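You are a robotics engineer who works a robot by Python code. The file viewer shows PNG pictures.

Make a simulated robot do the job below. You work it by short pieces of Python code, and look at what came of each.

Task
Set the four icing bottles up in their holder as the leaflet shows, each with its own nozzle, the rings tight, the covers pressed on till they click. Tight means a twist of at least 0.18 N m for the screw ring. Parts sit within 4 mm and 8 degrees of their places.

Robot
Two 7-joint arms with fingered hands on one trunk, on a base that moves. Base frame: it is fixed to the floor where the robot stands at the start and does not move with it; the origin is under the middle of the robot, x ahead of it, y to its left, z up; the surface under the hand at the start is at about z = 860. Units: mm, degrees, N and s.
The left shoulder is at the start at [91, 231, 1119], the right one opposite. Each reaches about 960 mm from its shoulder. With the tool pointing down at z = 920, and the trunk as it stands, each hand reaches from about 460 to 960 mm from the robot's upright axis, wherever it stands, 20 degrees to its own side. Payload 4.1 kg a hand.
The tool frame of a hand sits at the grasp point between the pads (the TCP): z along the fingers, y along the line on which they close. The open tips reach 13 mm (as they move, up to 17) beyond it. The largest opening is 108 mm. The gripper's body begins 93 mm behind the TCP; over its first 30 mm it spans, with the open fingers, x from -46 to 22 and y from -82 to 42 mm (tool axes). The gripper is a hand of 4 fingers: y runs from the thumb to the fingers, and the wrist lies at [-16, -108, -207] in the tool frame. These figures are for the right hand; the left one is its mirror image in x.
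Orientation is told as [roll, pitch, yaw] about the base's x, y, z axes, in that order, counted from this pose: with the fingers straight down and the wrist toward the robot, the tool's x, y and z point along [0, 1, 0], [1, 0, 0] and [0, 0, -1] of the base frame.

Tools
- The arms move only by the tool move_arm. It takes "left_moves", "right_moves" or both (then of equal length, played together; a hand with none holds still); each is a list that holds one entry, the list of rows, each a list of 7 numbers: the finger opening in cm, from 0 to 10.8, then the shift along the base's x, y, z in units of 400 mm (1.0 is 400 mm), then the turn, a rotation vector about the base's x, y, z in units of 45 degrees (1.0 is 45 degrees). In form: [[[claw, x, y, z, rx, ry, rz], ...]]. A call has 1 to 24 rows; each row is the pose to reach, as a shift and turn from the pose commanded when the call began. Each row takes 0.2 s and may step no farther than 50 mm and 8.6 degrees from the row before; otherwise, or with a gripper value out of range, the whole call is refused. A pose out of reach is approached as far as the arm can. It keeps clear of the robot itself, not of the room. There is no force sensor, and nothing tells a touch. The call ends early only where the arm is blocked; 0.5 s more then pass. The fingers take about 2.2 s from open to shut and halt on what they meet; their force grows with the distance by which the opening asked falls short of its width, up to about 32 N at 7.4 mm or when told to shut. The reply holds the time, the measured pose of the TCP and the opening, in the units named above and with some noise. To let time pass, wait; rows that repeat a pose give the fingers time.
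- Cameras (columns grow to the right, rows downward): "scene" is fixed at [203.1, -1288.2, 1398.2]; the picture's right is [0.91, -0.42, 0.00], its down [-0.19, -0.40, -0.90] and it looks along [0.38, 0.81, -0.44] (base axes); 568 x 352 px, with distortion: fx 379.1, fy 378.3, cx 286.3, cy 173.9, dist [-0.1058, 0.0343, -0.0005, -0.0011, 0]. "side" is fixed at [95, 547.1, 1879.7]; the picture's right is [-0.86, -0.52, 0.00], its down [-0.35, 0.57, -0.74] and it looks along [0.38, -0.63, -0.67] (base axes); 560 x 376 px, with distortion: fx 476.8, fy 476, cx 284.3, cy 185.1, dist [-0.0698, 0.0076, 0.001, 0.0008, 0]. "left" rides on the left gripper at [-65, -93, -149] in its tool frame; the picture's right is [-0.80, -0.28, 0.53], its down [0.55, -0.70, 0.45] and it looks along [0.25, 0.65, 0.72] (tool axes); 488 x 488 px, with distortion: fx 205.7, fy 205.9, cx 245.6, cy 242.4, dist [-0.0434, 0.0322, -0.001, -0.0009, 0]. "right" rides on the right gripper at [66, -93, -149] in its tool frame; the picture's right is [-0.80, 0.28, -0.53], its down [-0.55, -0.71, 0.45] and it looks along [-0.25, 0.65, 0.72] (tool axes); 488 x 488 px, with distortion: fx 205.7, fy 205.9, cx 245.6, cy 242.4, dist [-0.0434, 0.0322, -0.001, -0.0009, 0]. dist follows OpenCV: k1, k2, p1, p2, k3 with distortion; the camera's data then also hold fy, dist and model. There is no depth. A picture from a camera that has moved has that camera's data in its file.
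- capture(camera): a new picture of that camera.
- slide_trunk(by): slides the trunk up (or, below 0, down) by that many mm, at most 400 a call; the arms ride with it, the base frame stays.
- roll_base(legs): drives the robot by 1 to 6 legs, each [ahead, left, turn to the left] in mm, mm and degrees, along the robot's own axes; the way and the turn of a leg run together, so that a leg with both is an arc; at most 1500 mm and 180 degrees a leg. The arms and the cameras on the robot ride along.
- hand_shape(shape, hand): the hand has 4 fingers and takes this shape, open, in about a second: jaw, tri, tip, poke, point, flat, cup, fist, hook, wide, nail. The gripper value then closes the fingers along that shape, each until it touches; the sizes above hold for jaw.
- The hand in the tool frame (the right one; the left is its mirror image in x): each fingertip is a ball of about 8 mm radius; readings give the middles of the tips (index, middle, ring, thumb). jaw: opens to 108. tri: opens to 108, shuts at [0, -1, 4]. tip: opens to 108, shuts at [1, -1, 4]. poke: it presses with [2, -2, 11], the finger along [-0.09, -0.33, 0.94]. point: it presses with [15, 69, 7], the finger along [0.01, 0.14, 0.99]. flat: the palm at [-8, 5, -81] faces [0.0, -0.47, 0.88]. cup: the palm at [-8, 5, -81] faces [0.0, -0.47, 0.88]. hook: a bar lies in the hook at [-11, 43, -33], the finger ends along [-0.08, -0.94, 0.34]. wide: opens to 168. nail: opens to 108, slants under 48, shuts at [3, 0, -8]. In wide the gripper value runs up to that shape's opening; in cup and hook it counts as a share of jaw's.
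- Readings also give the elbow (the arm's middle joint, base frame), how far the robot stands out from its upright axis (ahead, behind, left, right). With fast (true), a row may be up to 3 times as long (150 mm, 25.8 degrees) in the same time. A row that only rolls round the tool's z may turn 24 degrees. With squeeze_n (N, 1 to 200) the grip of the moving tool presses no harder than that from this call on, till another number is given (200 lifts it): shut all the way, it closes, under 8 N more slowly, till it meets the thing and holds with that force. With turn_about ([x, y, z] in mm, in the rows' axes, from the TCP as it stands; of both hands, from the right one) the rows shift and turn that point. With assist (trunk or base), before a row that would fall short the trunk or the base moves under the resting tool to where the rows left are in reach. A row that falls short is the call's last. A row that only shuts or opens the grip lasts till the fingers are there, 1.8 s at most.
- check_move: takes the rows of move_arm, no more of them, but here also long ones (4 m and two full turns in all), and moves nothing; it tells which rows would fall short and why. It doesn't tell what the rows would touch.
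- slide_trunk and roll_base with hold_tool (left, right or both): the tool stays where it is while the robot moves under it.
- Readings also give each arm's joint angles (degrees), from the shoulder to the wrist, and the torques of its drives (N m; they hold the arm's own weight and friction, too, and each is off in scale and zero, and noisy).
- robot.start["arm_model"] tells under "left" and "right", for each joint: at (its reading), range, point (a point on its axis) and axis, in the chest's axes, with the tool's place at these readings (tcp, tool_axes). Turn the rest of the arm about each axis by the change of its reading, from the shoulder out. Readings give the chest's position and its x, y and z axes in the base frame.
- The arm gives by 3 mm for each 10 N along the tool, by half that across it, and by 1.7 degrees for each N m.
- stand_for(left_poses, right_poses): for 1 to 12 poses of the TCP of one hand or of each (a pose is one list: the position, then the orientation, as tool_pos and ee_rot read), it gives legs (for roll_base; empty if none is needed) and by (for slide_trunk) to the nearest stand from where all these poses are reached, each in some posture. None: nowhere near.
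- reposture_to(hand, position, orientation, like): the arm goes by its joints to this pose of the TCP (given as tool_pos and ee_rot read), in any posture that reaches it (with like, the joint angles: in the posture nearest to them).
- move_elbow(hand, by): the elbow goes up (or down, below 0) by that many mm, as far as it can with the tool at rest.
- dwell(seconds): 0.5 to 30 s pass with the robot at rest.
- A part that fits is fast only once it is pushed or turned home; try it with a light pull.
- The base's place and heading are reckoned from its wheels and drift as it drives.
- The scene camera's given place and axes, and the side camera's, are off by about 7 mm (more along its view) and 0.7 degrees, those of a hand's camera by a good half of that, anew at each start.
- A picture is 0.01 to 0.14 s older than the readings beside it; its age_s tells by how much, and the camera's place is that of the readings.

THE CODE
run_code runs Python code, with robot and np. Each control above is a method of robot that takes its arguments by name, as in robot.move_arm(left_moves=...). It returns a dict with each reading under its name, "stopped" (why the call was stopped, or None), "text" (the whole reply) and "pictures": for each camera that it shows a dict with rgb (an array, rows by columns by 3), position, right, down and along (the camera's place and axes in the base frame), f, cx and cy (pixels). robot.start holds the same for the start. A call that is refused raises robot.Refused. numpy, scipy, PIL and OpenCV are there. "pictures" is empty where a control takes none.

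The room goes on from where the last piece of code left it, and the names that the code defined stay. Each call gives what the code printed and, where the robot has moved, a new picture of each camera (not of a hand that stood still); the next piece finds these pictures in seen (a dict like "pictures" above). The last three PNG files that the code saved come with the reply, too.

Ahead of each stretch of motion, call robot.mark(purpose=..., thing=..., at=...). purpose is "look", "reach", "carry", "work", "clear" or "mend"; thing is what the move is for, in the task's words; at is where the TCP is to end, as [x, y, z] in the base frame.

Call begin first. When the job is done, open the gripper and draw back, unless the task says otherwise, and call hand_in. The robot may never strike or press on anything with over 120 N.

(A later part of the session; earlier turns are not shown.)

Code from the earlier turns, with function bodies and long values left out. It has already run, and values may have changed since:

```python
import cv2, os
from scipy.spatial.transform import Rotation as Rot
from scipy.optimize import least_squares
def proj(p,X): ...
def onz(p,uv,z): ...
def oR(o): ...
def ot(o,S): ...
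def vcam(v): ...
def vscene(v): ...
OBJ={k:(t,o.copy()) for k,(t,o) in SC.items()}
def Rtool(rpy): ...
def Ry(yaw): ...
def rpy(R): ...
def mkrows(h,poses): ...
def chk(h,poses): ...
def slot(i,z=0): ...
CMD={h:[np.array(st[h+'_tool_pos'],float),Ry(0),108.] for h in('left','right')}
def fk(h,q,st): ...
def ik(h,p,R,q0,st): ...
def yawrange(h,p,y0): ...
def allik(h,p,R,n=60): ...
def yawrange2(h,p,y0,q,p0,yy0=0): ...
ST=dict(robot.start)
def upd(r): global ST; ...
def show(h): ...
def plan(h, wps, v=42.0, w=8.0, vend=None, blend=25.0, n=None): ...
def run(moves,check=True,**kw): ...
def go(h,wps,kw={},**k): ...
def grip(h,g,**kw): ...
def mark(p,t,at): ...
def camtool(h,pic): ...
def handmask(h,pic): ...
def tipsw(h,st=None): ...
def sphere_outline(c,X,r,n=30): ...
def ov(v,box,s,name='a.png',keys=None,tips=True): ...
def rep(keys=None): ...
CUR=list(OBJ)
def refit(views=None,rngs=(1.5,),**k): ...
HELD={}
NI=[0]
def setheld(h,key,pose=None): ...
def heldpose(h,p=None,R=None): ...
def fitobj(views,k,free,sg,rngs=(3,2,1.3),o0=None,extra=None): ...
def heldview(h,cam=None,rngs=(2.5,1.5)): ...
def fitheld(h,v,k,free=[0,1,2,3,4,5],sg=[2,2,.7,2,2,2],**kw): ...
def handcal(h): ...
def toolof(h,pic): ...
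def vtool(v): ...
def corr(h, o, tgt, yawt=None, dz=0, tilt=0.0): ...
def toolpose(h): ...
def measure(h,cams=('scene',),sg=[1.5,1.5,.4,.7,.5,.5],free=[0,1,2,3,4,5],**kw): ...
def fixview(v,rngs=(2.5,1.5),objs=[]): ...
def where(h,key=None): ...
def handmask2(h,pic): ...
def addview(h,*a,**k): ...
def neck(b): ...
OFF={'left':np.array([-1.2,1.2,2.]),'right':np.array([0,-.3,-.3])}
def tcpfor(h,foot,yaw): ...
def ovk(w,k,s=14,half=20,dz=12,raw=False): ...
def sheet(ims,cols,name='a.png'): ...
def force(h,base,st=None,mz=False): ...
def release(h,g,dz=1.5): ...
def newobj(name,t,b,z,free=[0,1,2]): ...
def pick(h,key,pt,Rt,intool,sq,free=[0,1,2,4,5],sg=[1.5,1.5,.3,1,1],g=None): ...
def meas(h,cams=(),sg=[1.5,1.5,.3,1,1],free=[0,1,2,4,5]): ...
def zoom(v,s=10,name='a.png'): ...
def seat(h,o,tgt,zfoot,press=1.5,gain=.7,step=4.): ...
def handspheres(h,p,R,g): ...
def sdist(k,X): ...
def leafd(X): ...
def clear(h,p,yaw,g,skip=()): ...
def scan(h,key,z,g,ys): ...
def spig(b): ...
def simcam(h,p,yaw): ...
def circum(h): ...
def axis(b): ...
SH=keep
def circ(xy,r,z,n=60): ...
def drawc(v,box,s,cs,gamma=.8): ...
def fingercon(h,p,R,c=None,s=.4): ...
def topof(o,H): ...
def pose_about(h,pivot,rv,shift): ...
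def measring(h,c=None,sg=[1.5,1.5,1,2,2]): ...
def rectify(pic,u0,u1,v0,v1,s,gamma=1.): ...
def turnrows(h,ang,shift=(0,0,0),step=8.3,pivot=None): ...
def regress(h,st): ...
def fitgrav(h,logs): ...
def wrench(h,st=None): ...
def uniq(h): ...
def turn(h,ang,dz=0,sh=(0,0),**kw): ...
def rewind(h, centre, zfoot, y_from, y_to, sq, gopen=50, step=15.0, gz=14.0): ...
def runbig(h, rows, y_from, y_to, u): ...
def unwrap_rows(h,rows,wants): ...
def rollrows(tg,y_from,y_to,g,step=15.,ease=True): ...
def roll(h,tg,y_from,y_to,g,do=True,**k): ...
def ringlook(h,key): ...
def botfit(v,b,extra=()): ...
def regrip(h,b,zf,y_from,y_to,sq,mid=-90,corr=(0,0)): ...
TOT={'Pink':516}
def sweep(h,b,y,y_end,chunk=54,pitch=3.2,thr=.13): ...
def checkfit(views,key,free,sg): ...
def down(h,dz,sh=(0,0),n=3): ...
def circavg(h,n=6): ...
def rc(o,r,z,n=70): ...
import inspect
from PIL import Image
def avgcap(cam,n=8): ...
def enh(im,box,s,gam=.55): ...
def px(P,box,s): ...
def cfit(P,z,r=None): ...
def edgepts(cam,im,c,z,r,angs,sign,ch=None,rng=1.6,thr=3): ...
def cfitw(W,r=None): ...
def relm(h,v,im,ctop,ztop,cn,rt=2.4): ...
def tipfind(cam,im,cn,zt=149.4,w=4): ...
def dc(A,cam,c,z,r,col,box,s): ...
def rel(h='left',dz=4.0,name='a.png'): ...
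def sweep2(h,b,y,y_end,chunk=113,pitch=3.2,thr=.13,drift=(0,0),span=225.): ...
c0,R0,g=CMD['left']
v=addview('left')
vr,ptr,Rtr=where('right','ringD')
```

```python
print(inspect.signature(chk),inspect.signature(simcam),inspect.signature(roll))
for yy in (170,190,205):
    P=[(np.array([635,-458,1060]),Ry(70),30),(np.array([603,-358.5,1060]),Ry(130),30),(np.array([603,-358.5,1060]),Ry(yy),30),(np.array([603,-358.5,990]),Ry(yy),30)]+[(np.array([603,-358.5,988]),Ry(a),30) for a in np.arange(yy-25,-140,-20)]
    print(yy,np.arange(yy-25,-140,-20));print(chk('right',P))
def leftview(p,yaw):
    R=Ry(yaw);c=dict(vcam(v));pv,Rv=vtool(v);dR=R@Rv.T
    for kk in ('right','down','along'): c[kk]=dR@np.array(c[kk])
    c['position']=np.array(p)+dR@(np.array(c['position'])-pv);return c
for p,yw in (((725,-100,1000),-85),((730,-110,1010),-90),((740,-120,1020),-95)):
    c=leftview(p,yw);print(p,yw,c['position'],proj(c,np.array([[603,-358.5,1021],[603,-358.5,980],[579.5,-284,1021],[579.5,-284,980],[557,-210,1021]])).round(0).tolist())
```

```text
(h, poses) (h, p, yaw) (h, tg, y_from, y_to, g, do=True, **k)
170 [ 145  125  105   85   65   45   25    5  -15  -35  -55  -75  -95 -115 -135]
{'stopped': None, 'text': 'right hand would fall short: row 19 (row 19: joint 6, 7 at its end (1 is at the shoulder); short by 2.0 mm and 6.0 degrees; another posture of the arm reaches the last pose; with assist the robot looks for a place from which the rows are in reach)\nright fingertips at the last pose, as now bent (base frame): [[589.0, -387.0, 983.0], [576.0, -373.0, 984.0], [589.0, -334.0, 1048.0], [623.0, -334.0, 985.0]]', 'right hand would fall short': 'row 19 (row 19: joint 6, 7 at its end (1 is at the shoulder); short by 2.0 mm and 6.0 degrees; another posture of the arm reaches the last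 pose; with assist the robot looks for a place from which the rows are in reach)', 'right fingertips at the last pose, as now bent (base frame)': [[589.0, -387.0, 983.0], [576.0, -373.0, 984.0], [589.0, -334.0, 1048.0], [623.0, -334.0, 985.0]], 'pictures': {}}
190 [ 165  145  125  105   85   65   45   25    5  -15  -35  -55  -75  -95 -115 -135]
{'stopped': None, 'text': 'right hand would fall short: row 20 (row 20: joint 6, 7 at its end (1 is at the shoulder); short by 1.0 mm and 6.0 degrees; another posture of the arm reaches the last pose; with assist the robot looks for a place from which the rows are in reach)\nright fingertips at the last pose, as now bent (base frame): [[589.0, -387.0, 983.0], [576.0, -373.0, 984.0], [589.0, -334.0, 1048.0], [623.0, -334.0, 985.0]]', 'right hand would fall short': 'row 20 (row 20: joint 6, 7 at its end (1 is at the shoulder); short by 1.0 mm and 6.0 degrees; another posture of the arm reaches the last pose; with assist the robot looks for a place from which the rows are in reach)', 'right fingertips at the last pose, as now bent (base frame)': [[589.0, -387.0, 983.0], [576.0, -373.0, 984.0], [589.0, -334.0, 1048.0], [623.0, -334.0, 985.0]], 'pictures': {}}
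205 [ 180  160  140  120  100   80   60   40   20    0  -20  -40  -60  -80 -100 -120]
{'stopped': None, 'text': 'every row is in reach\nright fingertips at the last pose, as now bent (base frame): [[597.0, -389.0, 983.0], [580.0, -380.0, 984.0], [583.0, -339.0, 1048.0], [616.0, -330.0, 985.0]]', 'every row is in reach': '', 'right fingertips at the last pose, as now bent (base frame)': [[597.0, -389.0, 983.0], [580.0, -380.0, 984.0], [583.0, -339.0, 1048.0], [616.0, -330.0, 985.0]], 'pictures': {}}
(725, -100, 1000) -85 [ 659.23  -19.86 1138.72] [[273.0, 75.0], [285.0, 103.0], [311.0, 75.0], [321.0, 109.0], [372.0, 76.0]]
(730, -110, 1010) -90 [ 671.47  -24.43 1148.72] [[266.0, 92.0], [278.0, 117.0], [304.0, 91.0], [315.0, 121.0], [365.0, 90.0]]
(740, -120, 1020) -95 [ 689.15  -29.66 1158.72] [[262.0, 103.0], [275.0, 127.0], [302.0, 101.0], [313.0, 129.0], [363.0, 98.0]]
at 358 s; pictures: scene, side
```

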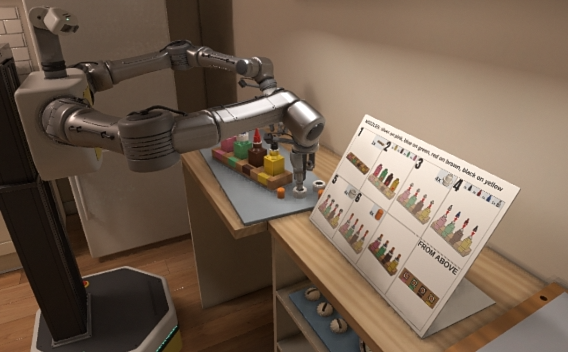

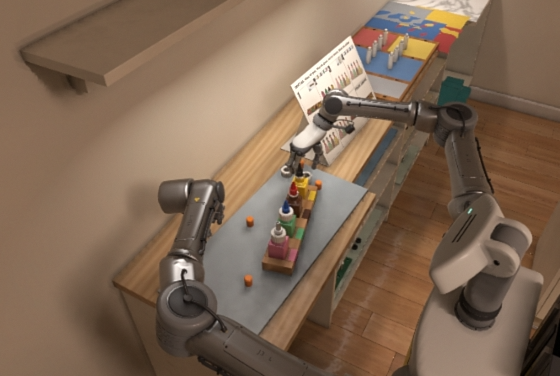

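```python
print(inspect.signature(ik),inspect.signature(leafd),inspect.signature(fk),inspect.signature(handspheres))
def myik(h,p,R,q0,w=.02):
    def f(q):
        P,RR,_,_=fk(h,q,ST);return np.r_[(P-p),Rot.from_matrix(RR@R.T).as_rotvec(degrees=True)*3,(q-q0)*w]
    rg=np.array(robot.start['arm_model'][h]['range'],float);return least_squares(f,np.clip(q0,rg[:,0]+.1,rg[:,1]-.1),bounds=(rg[:,0],rg[:,1])).x
q=np.array(ST['right_joint angles']);print(q,robot.start['arm_model']['right']['range'])
for b in ('Yellow','Brown'):
  p=np.r_[axis(b)[:2],990];qq=q.copy()
  for a in list(range(60,200,20))+list(range(180,-130,-30)):
    qq=myik('right',p,Ry(a),qq);P_,R_,pts,ax=fk('right',qq,ST)
    seg=np.array([pts[3]*(1-u)+pts[5]*u for u in np.linspace(0,1,8)]+[pts[6],P_+R_@[66,-93,-149]])
    print(b,a,qq.round(0),'elbow',pts[3].round(0),'wrist',pts[5].round(0),pts[6].round(0),'leaf',np.round(np.min([leafd(s[None]) for s in seg])))
```

```text
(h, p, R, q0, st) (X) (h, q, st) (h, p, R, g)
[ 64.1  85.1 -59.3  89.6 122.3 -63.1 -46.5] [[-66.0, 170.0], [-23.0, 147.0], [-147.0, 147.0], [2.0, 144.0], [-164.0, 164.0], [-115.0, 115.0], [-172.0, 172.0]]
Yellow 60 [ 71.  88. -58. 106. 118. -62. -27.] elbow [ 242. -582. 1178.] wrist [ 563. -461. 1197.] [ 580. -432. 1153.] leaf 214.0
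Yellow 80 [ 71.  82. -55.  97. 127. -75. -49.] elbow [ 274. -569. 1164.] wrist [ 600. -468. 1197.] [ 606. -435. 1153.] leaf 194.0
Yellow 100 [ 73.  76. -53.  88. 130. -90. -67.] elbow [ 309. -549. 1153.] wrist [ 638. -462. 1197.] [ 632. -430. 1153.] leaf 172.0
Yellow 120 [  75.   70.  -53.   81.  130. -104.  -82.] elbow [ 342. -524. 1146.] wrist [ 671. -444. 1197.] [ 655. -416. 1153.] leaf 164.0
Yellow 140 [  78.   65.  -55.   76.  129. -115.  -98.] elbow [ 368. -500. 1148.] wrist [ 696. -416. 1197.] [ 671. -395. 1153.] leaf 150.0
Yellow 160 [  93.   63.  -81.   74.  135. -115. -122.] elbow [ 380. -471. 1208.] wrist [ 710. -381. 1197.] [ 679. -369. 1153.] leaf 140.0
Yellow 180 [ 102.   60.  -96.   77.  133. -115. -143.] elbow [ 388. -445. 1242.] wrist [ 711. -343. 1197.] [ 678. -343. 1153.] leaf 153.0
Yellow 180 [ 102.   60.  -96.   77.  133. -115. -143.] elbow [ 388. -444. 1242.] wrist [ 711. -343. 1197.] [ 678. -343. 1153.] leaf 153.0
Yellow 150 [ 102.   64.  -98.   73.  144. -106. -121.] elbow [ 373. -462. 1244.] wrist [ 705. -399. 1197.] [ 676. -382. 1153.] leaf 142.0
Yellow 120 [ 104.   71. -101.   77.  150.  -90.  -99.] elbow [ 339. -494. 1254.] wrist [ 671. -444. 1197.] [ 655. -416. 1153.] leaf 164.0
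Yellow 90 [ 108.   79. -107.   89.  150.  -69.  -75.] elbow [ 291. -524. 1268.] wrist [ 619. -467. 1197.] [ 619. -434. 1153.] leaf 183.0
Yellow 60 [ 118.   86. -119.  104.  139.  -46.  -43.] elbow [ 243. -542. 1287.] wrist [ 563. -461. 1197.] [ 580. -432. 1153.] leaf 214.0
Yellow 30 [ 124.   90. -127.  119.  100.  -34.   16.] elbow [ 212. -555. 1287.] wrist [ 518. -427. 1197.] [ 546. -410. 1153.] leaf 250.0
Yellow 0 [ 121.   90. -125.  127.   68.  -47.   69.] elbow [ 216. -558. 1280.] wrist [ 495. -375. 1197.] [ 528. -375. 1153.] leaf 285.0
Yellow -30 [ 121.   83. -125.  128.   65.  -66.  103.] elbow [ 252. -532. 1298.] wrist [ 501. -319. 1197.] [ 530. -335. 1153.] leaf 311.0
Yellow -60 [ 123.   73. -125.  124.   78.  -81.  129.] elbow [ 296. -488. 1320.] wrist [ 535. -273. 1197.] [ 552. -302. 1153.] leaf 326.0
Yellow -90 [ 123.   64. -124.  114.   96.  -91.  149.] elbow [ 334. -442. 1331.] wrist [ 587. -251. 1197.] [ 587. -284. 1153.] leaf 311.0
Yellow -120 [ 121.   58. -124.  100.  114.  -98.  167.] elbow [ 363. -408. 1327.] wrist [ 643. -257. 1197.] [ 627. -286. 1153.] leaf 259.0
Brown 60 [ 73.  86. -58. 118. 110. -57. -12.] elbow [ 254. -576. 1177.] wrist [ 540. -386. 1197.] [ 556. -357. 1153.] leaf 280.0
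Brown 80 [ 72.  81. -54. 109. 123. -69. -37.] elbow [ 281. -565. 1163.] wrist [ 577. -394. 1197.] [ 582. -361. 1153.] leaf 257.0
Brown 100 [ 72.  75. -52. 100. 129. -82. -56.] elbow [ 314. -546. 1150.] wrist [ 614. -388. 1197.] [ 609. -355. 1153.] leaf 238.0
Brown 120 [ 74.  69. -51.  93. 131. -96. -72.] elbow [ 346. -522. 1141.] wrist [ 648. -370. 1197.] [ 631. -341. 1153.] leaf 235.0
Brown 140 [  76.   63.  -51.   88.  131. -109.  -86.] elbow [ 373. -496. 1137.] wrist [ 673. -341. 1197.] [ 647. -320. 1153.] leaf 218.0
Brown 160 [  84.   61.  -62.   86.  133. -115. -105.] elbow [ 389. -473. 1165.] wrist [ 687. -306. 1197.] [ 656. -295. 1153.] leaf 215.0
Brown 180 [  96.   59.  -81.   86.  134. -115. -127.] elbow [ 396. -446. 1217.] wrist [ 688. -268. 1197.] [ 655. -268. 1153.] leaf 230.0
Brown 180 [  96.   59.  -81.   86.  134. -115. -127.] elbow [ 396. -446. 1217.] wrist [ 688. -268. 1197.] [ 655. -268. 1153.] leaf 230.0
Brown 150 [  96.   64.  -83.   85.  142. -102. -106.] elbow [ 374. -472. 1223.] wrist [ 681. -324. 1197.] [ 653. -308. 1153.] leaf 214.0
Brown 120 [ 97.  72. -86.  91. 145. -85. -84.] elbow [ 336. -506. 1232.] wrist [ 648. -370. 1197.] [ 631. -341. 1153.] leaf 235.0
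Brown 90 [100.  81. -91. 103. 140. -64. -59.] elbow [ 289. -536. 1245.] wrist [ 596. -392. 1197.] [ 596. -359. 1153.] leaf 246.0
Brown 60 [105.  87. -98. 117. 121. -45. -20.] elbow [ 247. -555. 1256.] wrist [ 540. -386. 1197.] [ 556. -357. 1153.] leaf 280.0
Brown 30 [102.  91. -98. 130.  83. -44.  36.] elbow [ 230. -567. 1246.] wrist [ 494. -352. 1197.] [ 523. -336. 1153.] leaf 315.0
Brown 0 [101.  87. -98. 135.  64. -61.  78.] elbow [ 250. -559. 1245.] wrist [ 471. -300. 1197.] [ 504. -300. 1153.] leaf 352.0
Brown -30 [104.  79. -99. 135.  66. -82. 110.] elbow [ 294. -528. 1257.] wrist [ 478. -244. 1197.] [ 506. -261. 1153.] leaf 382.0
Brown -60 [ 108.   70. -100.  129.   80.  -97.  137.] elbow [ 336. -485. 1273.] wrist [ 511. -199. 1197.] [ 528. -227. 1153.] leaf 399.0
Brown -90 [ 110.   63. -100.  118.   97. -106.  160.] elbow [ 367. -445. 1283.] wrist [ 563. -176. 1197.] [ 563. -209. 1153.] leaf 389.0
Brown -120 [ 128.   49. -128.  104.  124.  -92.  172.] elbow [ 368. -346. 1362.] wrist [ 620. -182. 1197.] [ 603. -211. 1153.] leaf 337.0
at 358 s; pictures: none, as the robot has not moved
```

```python
mark('reach','screw ring (yellow bottle)',[635.7,-459,887])
o=OBJ['ringD'][1];c0,R0,g0=CMD['right']
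d=ot(o,SH)-Rtr@np.array([0,.3,14.8])-ptr
run({'right':[(c0+d*[.8,.8,.35],R0,46),(c0+d*[1,1,.7],R0,46),(c0+d*[1,1,.92],R0,46),(c0+d,R0,46),(c0+d,R0,0)]},check=False,squeeze_n=16);show('right')
key='ringD';h='right';CUR.remove(key)
v=addview(h);fixview(v);p,R=vtool(v)
NI[0]+=1;k='held%d'%NI[0];OBJ[k]=(OBJ[key][0],o.copy());v['keys'].append(k);v['skip'].add(k)
oo=fitheld(h,v,k,free=[0,1,2,4,5],sg=[1.5,1.5,.3,1,1])
HELD[h]=dict(t='ring',name=key,p=R.T@(ot(oo,SH)-p),R=R.T@oR(oo));print('tcp',p,'in tool',HELD[h]['p'],'moved',oo[:2]-o[:2],circum(h),wrench(h)[0])
vpick=v;imp,_=avgcap('right',4)
Image.fromarray(enh(imp,(180,240,280,340),9,.8)).save('a.png')
zoom(v,9,'b.png')
```

```text
right t 360.6 pos [635.4, -460.0, 886.3] rot [0.0, 0.1, 59.9] open 30.1 cmd [ 635.5  -460.7   885.44] [ 0.  0. 60.] 0
  tips [[10.7, 22.1, 4.0], [-10.3, 23.0, 4.4], [-27.5, -6.9, -65.1], [-1.0, -23.5, 2.2]] q [61.2, 84.0, -59.5, 89.2, 121.7, -60.8, -48.3] tq [18.37, 12.8, 10.51, -0.8, -0.31, 0.67, 0.01]
fit held70 [ 635.72 -458.25   -0.06    0.     -0.73    0.75] sd [0.35 0.31 0.29 0.79 0.74] n [99] med [0.29]
tcp [ 635.71 -460.22  886.61] in tool [ 0.96  1.73 14.63] moved [-0.01  0.81] (array([-0.74,  0.73]), np.float64(24.234445871359604)) [-0.15  0.34  0.4   0.    0.01  0.07]
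at 361 s; pictures: scene, right, side, a.png, b.png
```

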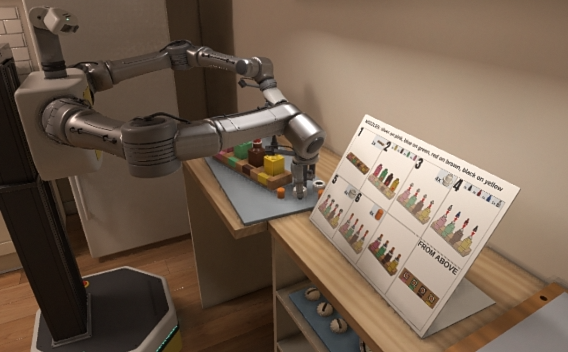

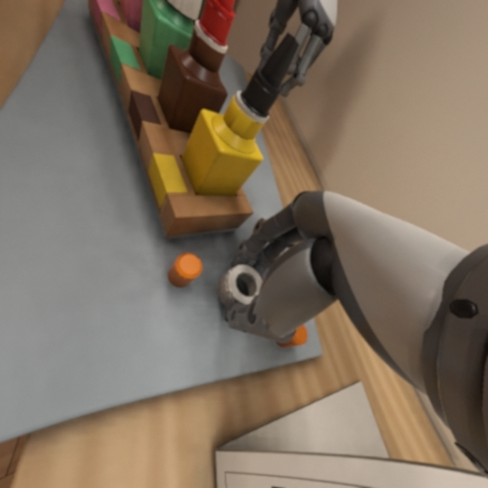

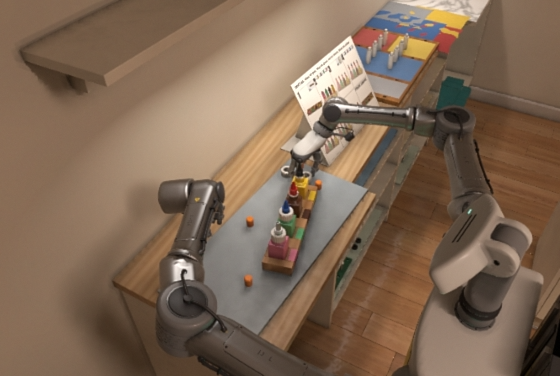

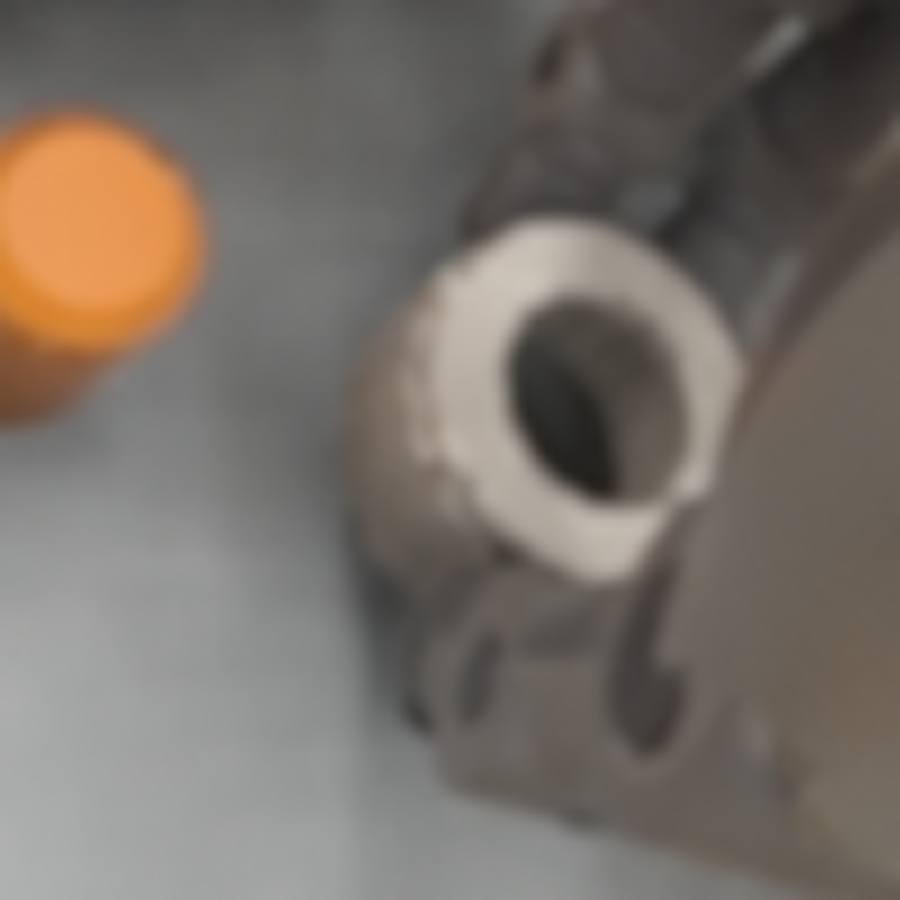

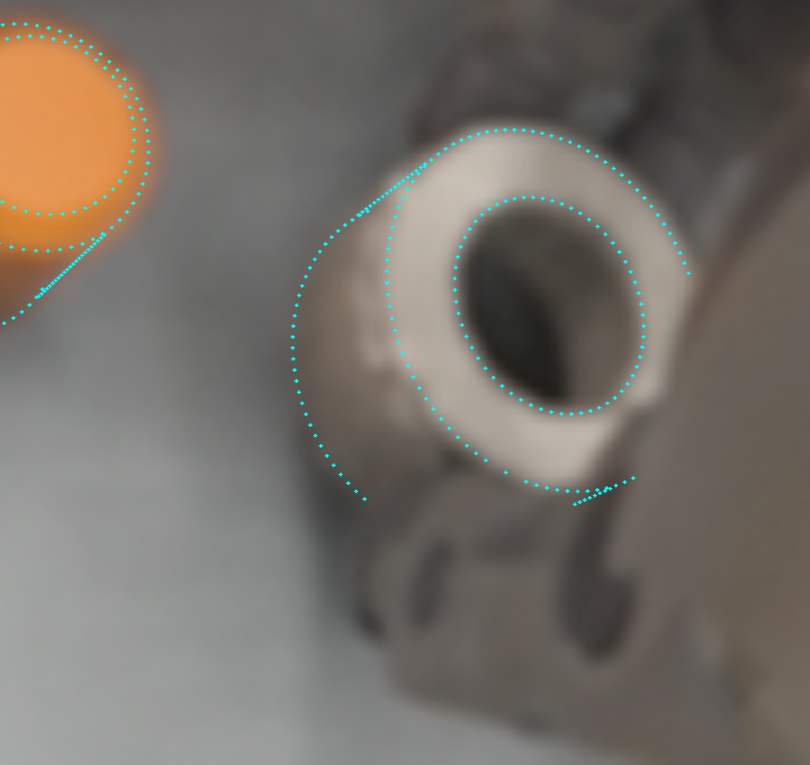

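```python
cam=vcam(vpick);pt,Rt=vtool(vpick);c=np.array([635.72,-458.25])
for _ in range(3): Hh_=cfitw(edgepts(cam,imp,c,SH['z0']+20,10.8,np.arange(0,360,6),1,thr=6));c=Hh_[0][:2]
HOLE=Rt.T@(np.r_[c,SH['z0']+20]-pt);print(Hh_,'hole in tool',HOLE)
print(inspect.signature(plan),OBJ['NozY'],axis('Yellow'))
tg=np.array([603.6,-358.7,SH['z0']+121])-Ry(180)@np.r_[HOLE[:2],14.6]-OFF['right'];print(tg)
c0=CMD['right'][0]
rows=plan('right',[(c0+[0,0,60],70,0),(np.array([625,-430,1050]),120,0),(np.r_[tg[:2],1052],176,0),(np.r_[tg[:2],1038],180,0),(tg,180,0)])
print(len(rows));print(np.array([np.r_[p,rpy(R)[2]] for p,R,g in rows]).round(1))
```

```text
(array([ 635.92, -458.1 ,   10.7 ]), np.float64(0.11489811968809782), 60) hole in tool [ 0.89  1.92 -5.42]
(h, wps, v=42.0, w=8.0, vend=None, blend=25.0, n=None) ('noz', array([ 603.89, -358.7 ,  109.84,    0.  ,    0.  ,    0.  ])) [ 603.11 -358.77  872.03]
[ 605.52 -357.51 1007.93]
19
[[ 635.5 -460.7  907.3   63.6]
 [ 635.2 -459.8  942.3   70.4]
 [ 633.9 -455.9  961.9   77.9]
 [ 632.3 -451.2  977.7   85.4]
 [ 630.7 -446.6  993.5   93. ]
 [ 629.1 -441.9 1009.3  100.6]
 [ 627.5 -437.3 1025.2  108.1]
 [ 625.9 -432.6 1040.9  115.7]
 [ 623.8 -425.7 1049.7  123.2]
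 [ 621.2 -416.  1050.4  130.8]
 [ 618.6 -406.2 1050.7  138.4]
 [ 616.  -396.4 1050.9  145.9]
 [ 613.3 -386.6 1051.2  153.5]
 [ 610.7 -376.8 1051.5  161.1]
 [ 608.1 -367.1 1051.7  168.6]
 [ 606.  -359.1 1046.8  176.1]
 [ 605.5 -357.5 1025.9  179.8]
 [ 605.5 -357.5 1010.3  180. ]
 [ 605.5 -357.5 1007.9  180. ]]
at 361 s; pictures: none, as the robot has not moved
```

```python
tg[2]=SH['z0']+115.5+14.6+.3
rows=rows[:-3]+[(np.r_[tg[:2],z],Ry(a),0) for z,a in ((1032,179.5),(1016,180),(1006,180),(tg[2],180))]
lrows=plan('left',[(np.array([735,-95,1005]),-90,34)],n=10);lrows+= [lrows[-1]]*(len(rows)-len(lrows))
mark('carry','screw ring (yellow bottle)',tg.tolist())
run({'right':rows,'left':lrows});show('right');print(wrench('right')[0])
v,k,o=measring('right');imr,_=avgcap('right',4)
vl=addview('left',keys=CUR+[k],skip=[k]);fixview(vl);iml,_=avgcap('left',4)
Image.fromarray(enh(imr,(195,245,275,325),11,.7)).save('a.png')
uv=proj(vcam(vl),np.array([[603.5,-358.7,1000]]))[0].astype(int);bl=(uv[0]-40,uv[1]-40,uv[0]+40,uv[1]+40);print(bl)
Image.fromarray(enh(iml,bl,11,.6)).save('b.png')
```

```text
right t 365.8 pos [605.4, -357.1, 1002.6] rot [0.1, 0.0, 179.9] open 28.7 cmd [ 605.52 -357.51 1002.43] [  0.   0. 180.] 0
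  tips [[10.0, 20.6, 3.8], [-9.2, 21.7, 3.3], [-28.3, -5.6, -70.8], [-0.5, -23.5, 2.8]] q [111.9, 57.6, -113.3, 75.3, 140.9, -109.9, -150.0] tq [24.98, 3.52, 7.19, -4.17, -0.5, -0.52, -0.02]
[-0.1  -0.3  -0.64 -0.02  0.    0.03]
fit held71 [ 604.92 -357.05  115.94  120.     -0.05   -2.98] sd [0.41 0.36 0.49 1.05 1.08] n [91] med [0.58]
   tcp [ 605.07 -356.31 1002.5 ] off [-0.45  1.21  0.07] in tool [ 0.76  0.17 14.52] top [ 603.93 -357.04 1006.95]
(np.int64(228), np.int64(59), np.int64(308), np.int64(139))
at 366 s; pictures: scene, right, left, side, a.png, b.png
```

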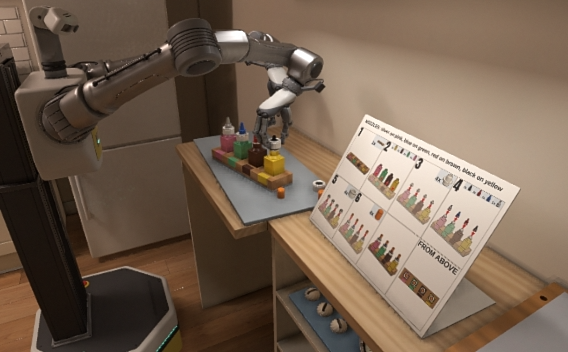

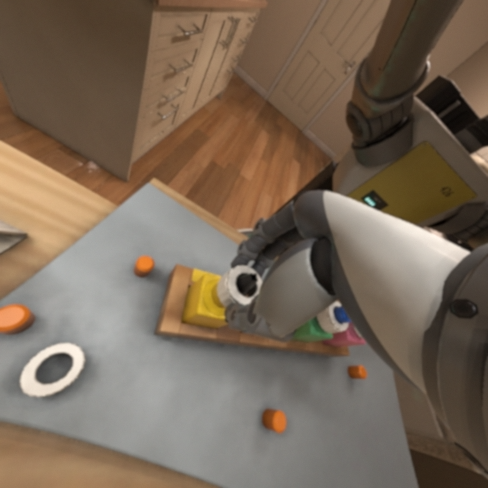

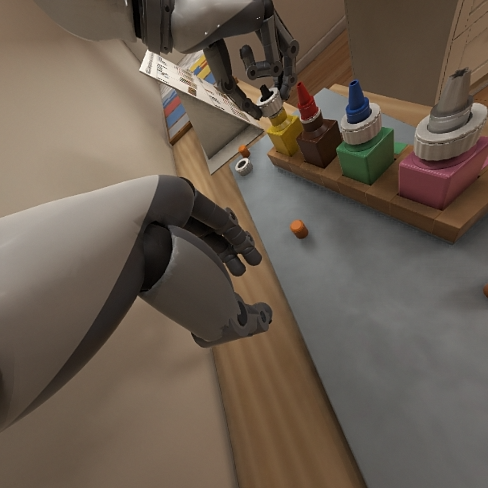

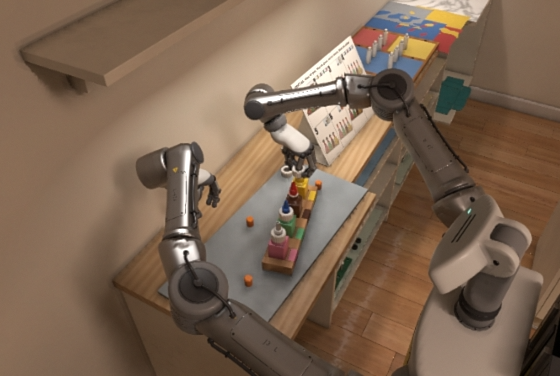

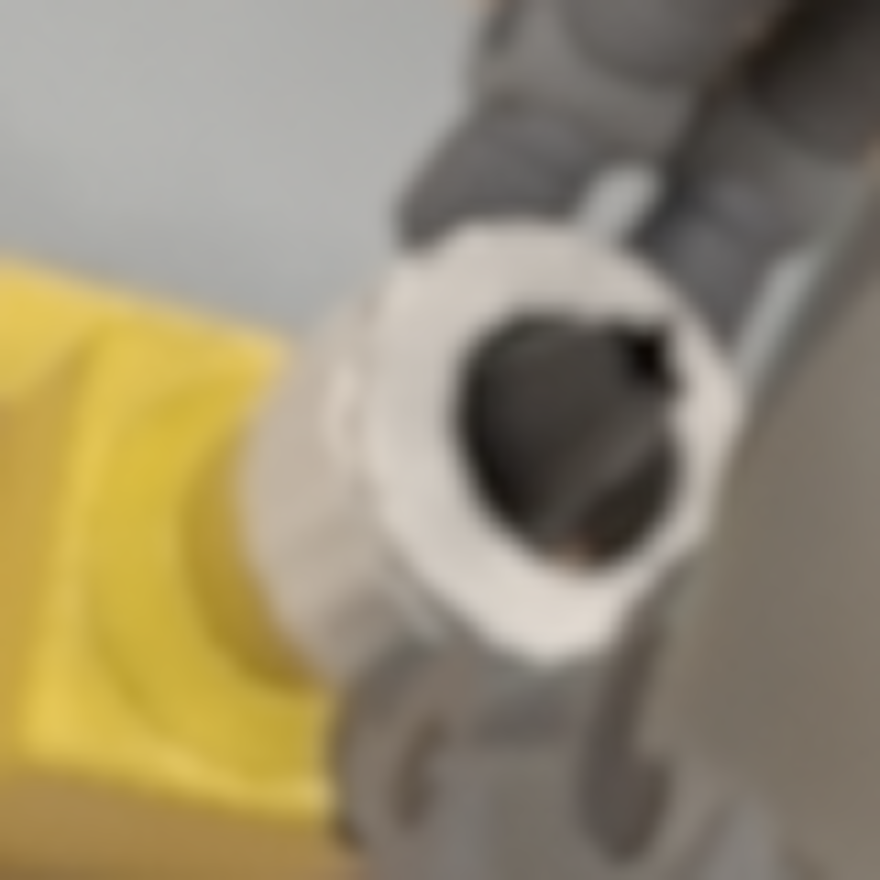

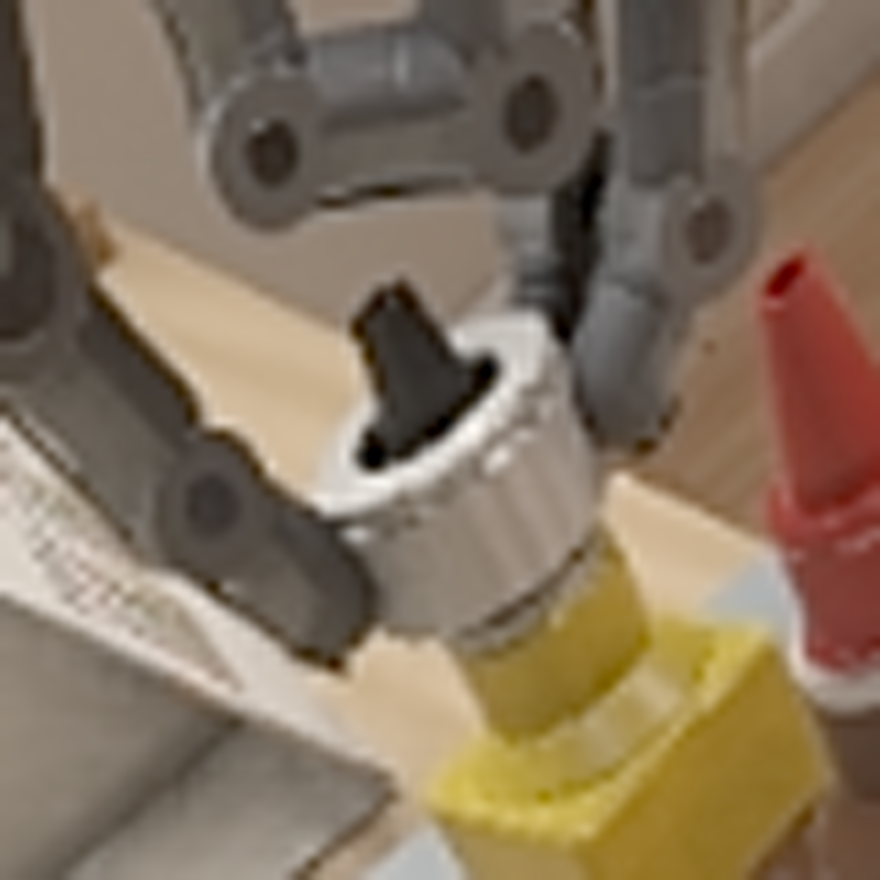

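```python
z0=SH['z0'];cr=vcam(v);cl=vcam(vl);pt,Rt=vtool(v);zt=pt[2]-z0+5.42
def lat(cam,c):
    d=np.array(c[:2])-cam['position'][:2];d/=np.linalg.norm(d);return d,np.array([d[1],-d[0]])
c=(pt+Rt@HOLE)[:2];print('pred',c,zt);dr,lr=lat(cr,c);dl,ll=lat(cl,c);a0=np.degrees(np.arctan2(dr[1],dr[0]));print('dirs',dr,dl)
for _ in range(3): Hh_=cfitw(edgepts(cr,imr,c,z0+zt,10.8,a0+np.arange(45,316,6),1,thr=6));c=Hh_[0][:2]
print('right hole',Hh_);Hr=c
Tr=onz(cr,px((645,360),(195,245),11),z0+149.4);print('right tip',Tr)
Hl=onz(cl,px((428,414),bl,11),z0+zt);Tl=onz(cl,px((382,303),bl,11),z0+149.4);print('left hole',Hl,'tip',Tl,'lat',(Hl-Tl)[:2]@ll, 'right lat',(Hr-Tr[:2])@lr,'along',(Hr-Tr[:2])@dr)
def dline(A,cam,a,b,col,box,s):
    q=((proj(cam,np.array([a,b]))-np.array(box[:2])+.5)*s-.5);cv2.polylines(A,[np.round(q*8).astype(np.int32)],False,col,1,cv2.LINE_AA,3)
def dnoz(A,cam,T,box,s,col=(255,255,0)):
    dc(A,cam,T,z0+149.4,3.9,col,box,s);d,l=lat(cam,T)
    for sg in (-1,1): dline(A,cam,np.r_[T[:2]+sg*l*3.9,z0+149.4],np.r_[T[:2]+sg*l*7.4,z0+128],col,box,s)
def dring(A,cam,H,zt,box,s,col=(255,0,0)):
    for z,r in ((zt,10.9),(zt,18.3),(zt-20,18.3)): dc(A,cam,H,z0+z,r,col,box,s)
A=enh(imr,(195,245,275,325),11,.5).copy();dnoz(A,cr,Tr,(195,245),11);dring(A,cr,Hr,zt,(195,245),11);Image.fromarray(A).save('a.png')
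b2=(bl[0]+15,bl[1]+15,bl[2]-10,bl[3]-10)
A=enh(iml,b2,17,.6).copy();dnoz(A,cl,Tr,b2,17);dring(A,cl,Hr,zt,b2,17);dc(A,cl,axis('Yellow'),z0+109.3,13.4,(0,255,255),b2,17);Image.fromarray(A).save('b.png')
```

```text
pred [ 603.14 -357.19] 135.88501214577437
dirs [-0.82  0.58] [-0.2  -0.98]
right hole (array([ 603.71, -357.08,   10.76]), np.float64(0.08365256115545172), 46)
right tip [ 602.88 -359.13 1021.43]
left hole [ 604.93 -355.23 1007.92] tip [ 603.39 -358.62 1021.43] lat -0.8412418800022113 right lat 2.15028935836308 along 0.5220392967516497
at 366 s; pictures: a.png, b.png
```

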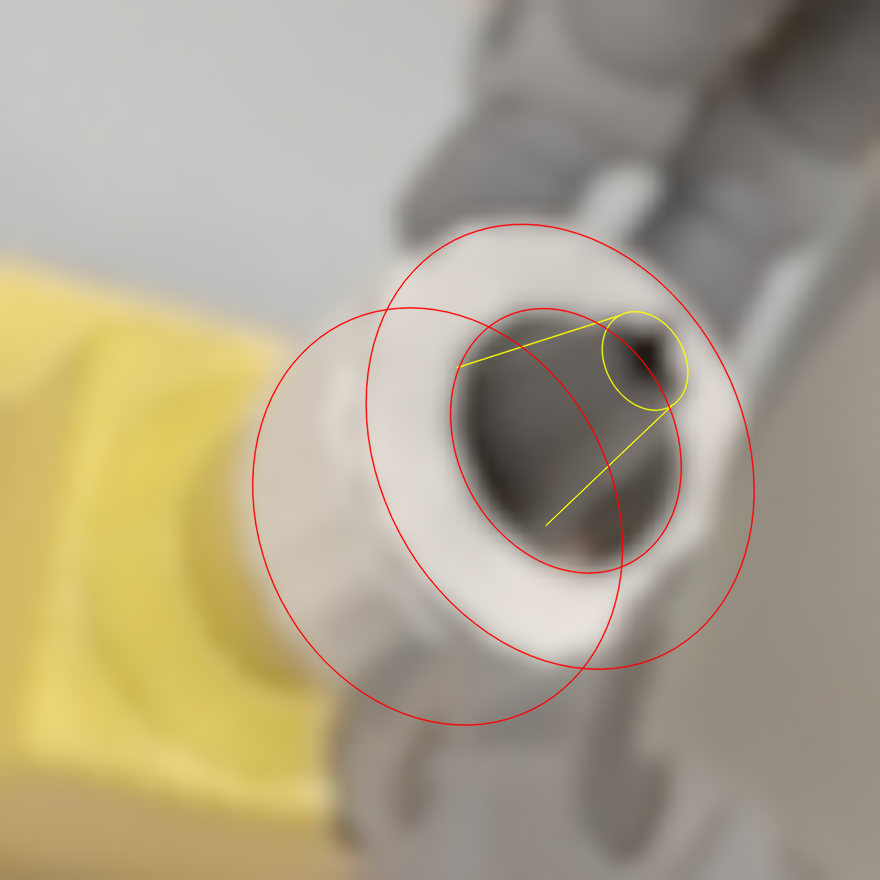

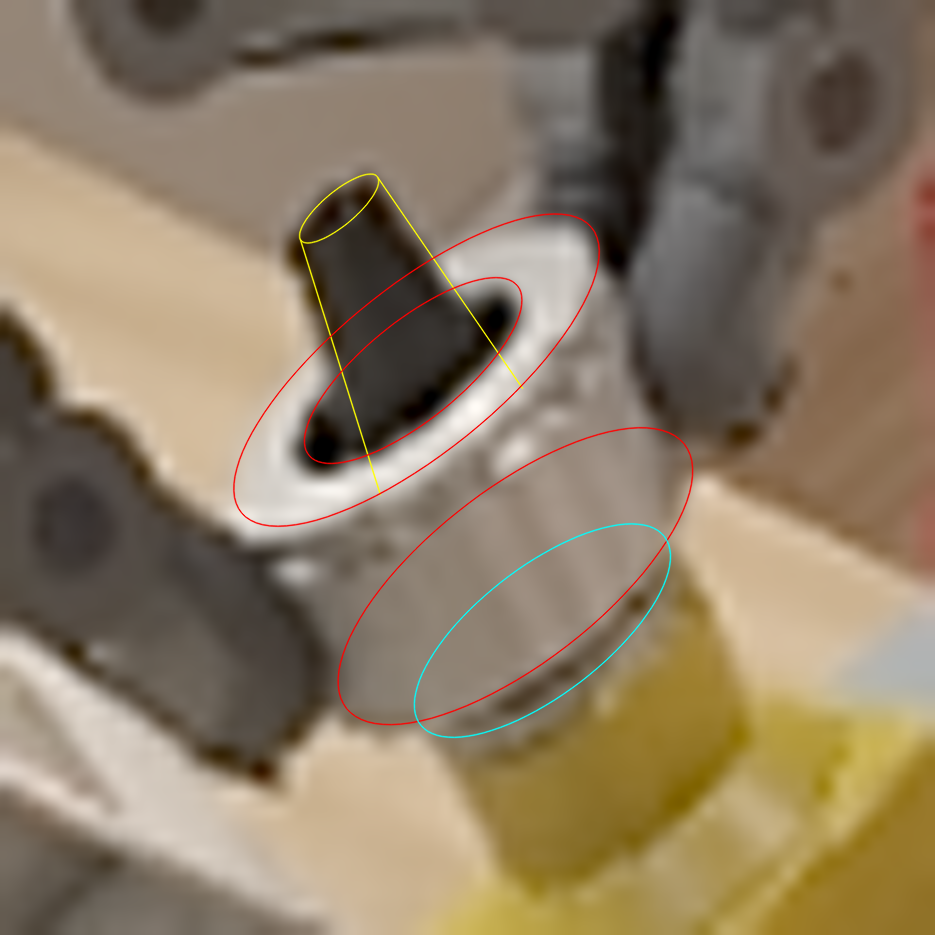

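```python
def look2(T0,foot,zoff,show=True):
    global v,vl,imr,iml,cr,cl,k,o
    v,k,o=measring('right');imr,_=avgcap('right',4);vl=addview('left',keys=CUR+[k],skip=[k]);fixview(vl);iml,_=avgcap('left',4)
    cr=vcam(v);cl=vcam(vl);pt,Rt=vtool(v);zt=pt[2]-z0+zoff;c=(pt+Rt@HOLE)[:2];dr,lr=lat(cr,c);dl,ll=lat(cl,c);a0=np.degrees(np.arctan2(dr[1],dr[0]))
    for _ in range(3): Hh_=cfitw(edgepts(cr,imr,c,z0+zt,10.8,a0+np.arange(57,304,6),1,thr=6));c=Hh_[0][:2]
    print('zt',zt,'hole',Hh_,'-T0',c-T0[:2],'lat r',(c-T0[:2])@lr,'lat l',(c-T0[:2])@ll,wrench('right')[0])
    A=enh(imr,(205,250,275,320),11,.5).copy();dnoz(A,cr,T0,(205,250),11);dring(A,cr,c,zt,(205,250),11)
    uv=proj(cl,np.array([[T0[0],T0[1],z0+130]]))[0].astype(int);b2=(uv[0]-27,uv[1]-27,uv[0]+28,uv[1]+28)
    B=enh(iml,b2,14,.6).copy();dnoz(B,cl,T0,b2,14);dring(B,cl,c,zt,b2,14)
    Image.fromarray(np.hstack([A,B])).save('a.png');return c,zt,b2
p,R=pose_about('right',np.r_[Hr,z0+zt],[0,1.7,0],np.array([-1.05,-1.85,-1.5]))
run({'right':[(p+[0,0,.7],R,0),(p,R,0)]},check=False)
c,zt,b2=look2(Tr,114,5.42)
```

```text
fit held72 [ 604.01 -359.04  114.21  119.93    0.59   -3.42] sd [0.41 0.38 0.51 1.11 1.12] n [81] med [0.58]
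   tcp [ 603.9  -358.7  1001.11] off [-0.4   0.67  0.23] in tool [ 0.42 -0.46 14.86] top [ 602.87 -359.24 1005.21]
zt 134.50328241745834 hole (array([ 602.89, -359.59,   10.66]), np.float64(0.0707523706040476), 42) -T0 [ 0.01 -0.46] lat r -0.3700893907915678 lat l -0.0988397832440572 [-0.17 -0.15 -0.58 -0.02  0.01  0.01]
at 367 s; pictures: scene, side, a.png
```

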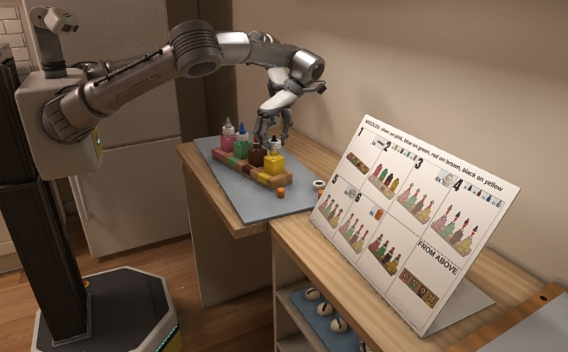

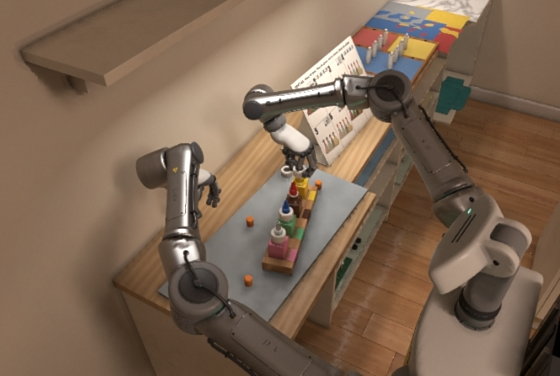

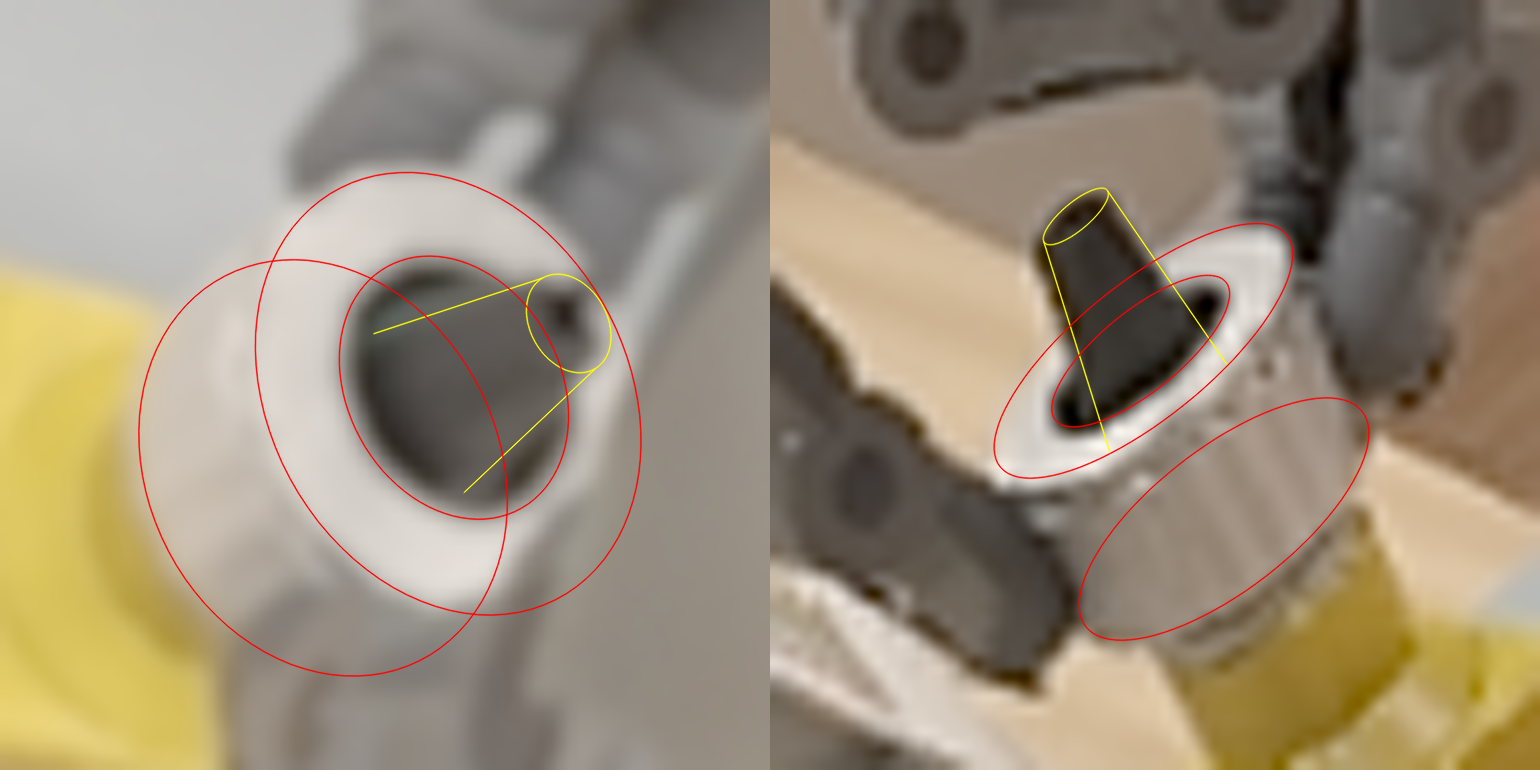

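```python
w=down('right',-4.8,(0,.2),n=3)
if w[2]<2:
    pt,Rt=vtool(v);HELD['right']['p']=np.array([.6,.9,14.7]);TOT['Yellow']=0
    mark('work','screw ring (yellow bottle)',[604,-358.5,991])
    run({'right':turnrows('right',-20,(0,.2,-5.2),step=6.5)},check=False);print(wrench('right')[0],ST['right_tool_pos'],CMD['right'][0])
c,zt,b2=look2(Tr,105,5.42)
```

```text
down -4.8 pos [603.2, -359.9, 996.6] cmd [ 604.3  -359.16  996.08] W [-0.1  -0.4  -0.97  0.  ]
[-1.19 -0.24 -0.46 -0.02  0.01  0.04] [604.4, -358.6, 991.6] [ 604.43 -359.46  990.88]
fit held73 [ 602.35 -359.5   105.61   99.98   -1.12   -2.  ] sd [0.44 0.38 0.55 1.13 1.44] n [76] med [0.75]
   tcp [ 603.38 -359.25  992.78] off [-1.04  0.21  1.9 ] in tool [ 0.68  0.44 15.16] top [ 601.68 -359.13  996.62]
zt 126.17244284061262 hole (array([ 601.67, -359.35,   10.98]), np.float64(0.09961306650419033), 42) -T0 [-1.22 -0.21] lat r -1.1163019190503538 lat l 1.1506511670611148 [-1.19 -0.24 -0.46 -0.02  0.01  0.04]
at 369 s; pictures: scene, right, side, a.png
```

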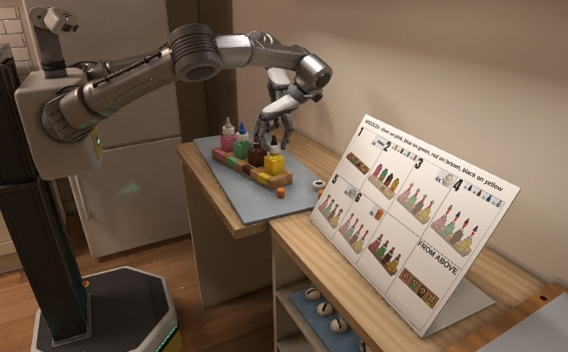

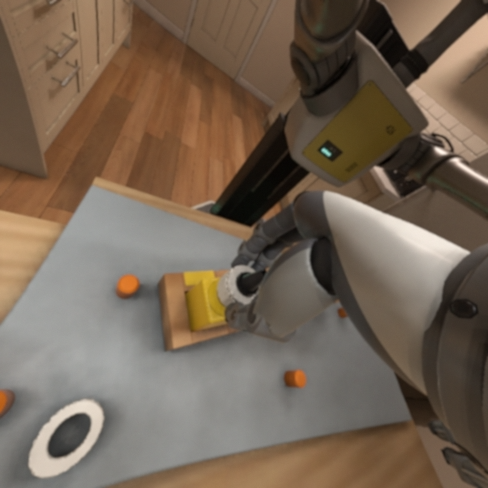

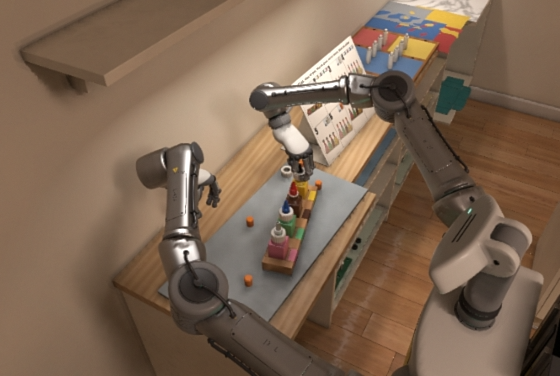

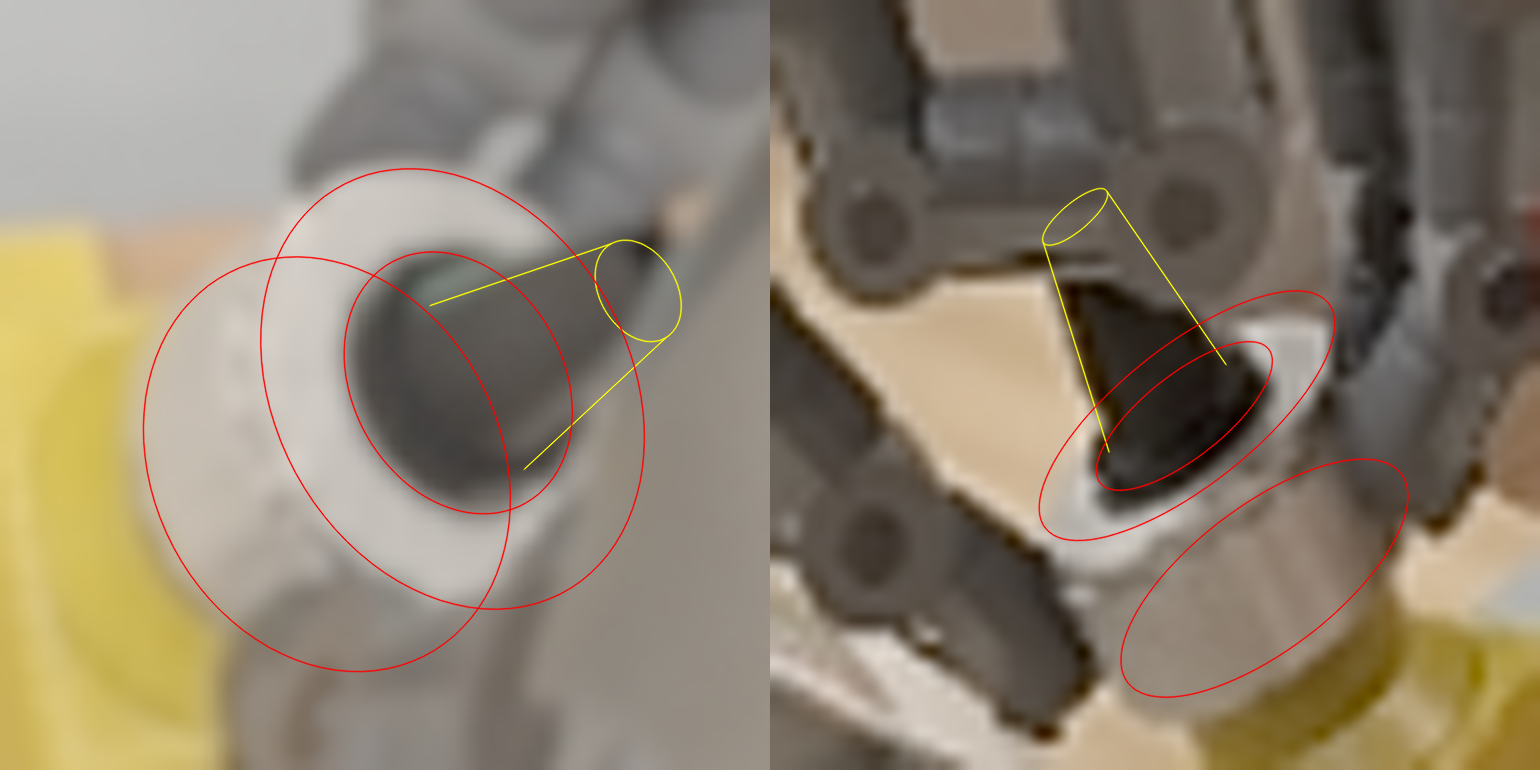

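```python
HELD['right']['p']=np.array([.6,.7,14.7])
w=turn('right',-60,-2.0,(.3,.2));TOT['Yellow']+=60
if w[2]<1.5: dzx=-.8
else: dzx=0
w=turn('right',-105,-.9+dzx);TOT['Yellow']+=105
w=turn('right',-105,-.9);TOT['Yellow']+=105
v,k,o=measring('right')
Image.fromarray(enh(v['pic']['rgb'].astype(float),(185,240,285,340),7)).save('a.png')
```

```text
yaw 99.8 pos [604.9, -360.6, 990.0] cmd [ 604.24 -360.45  988.88] open 28.9 tips [[10.2, 21.0, 4.9], [-8.5, 21.2, 3.9], [-0.6, -23.8, 2.9]] W [-1.63 -0.46  2.84  0.01] q [101.1, 78.0, -96.9, 84.5, 149.2, -78.5, -81.8]
yaw -4.9 pos [602.3, -359.3, 988.7] cmd [ 602.27 -359.93  987.98] open 29.3 tips [[10.3, 20.9, 4.2], [-8.5, 21.2, 3.9], [-0.6, -23.8, 2.9]] W [ 0.49 -0.41  2.58  0.02] q [115.1, 91.9, -118.9, 129.4, 62.4, -51.9, 76.1]
yaw -110.1 pos [602.2, -357.8, 989.1] cmd [ 603.28 -358.16  987.08] open 29.3 tips [[10.3, 20.9, 4.2], [-8.5, 21.2, 3.9], [-0.6, -23.8, 2.9]] W [-0.17 -1.75  3.01  0.06] q [116.6, 61.9, -116.0, 106.1, 105.3, -101.7, 163.8]
fit held74 [ 602.94 -359.77  101.03 -169.96    1.53   -1.68] sd [0.36 0.4  0.6  1.44 1.33] n [63] med [0.38]
   tcp [ 601.46 -359.3   987.08] off [-1.82 -1.14 -0.  ] in tool [ 1.51 -0.38 14.01] top [ 602.38 -360.28  992.05]
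at 378 s; pictures: scene, right, side, a.png
```

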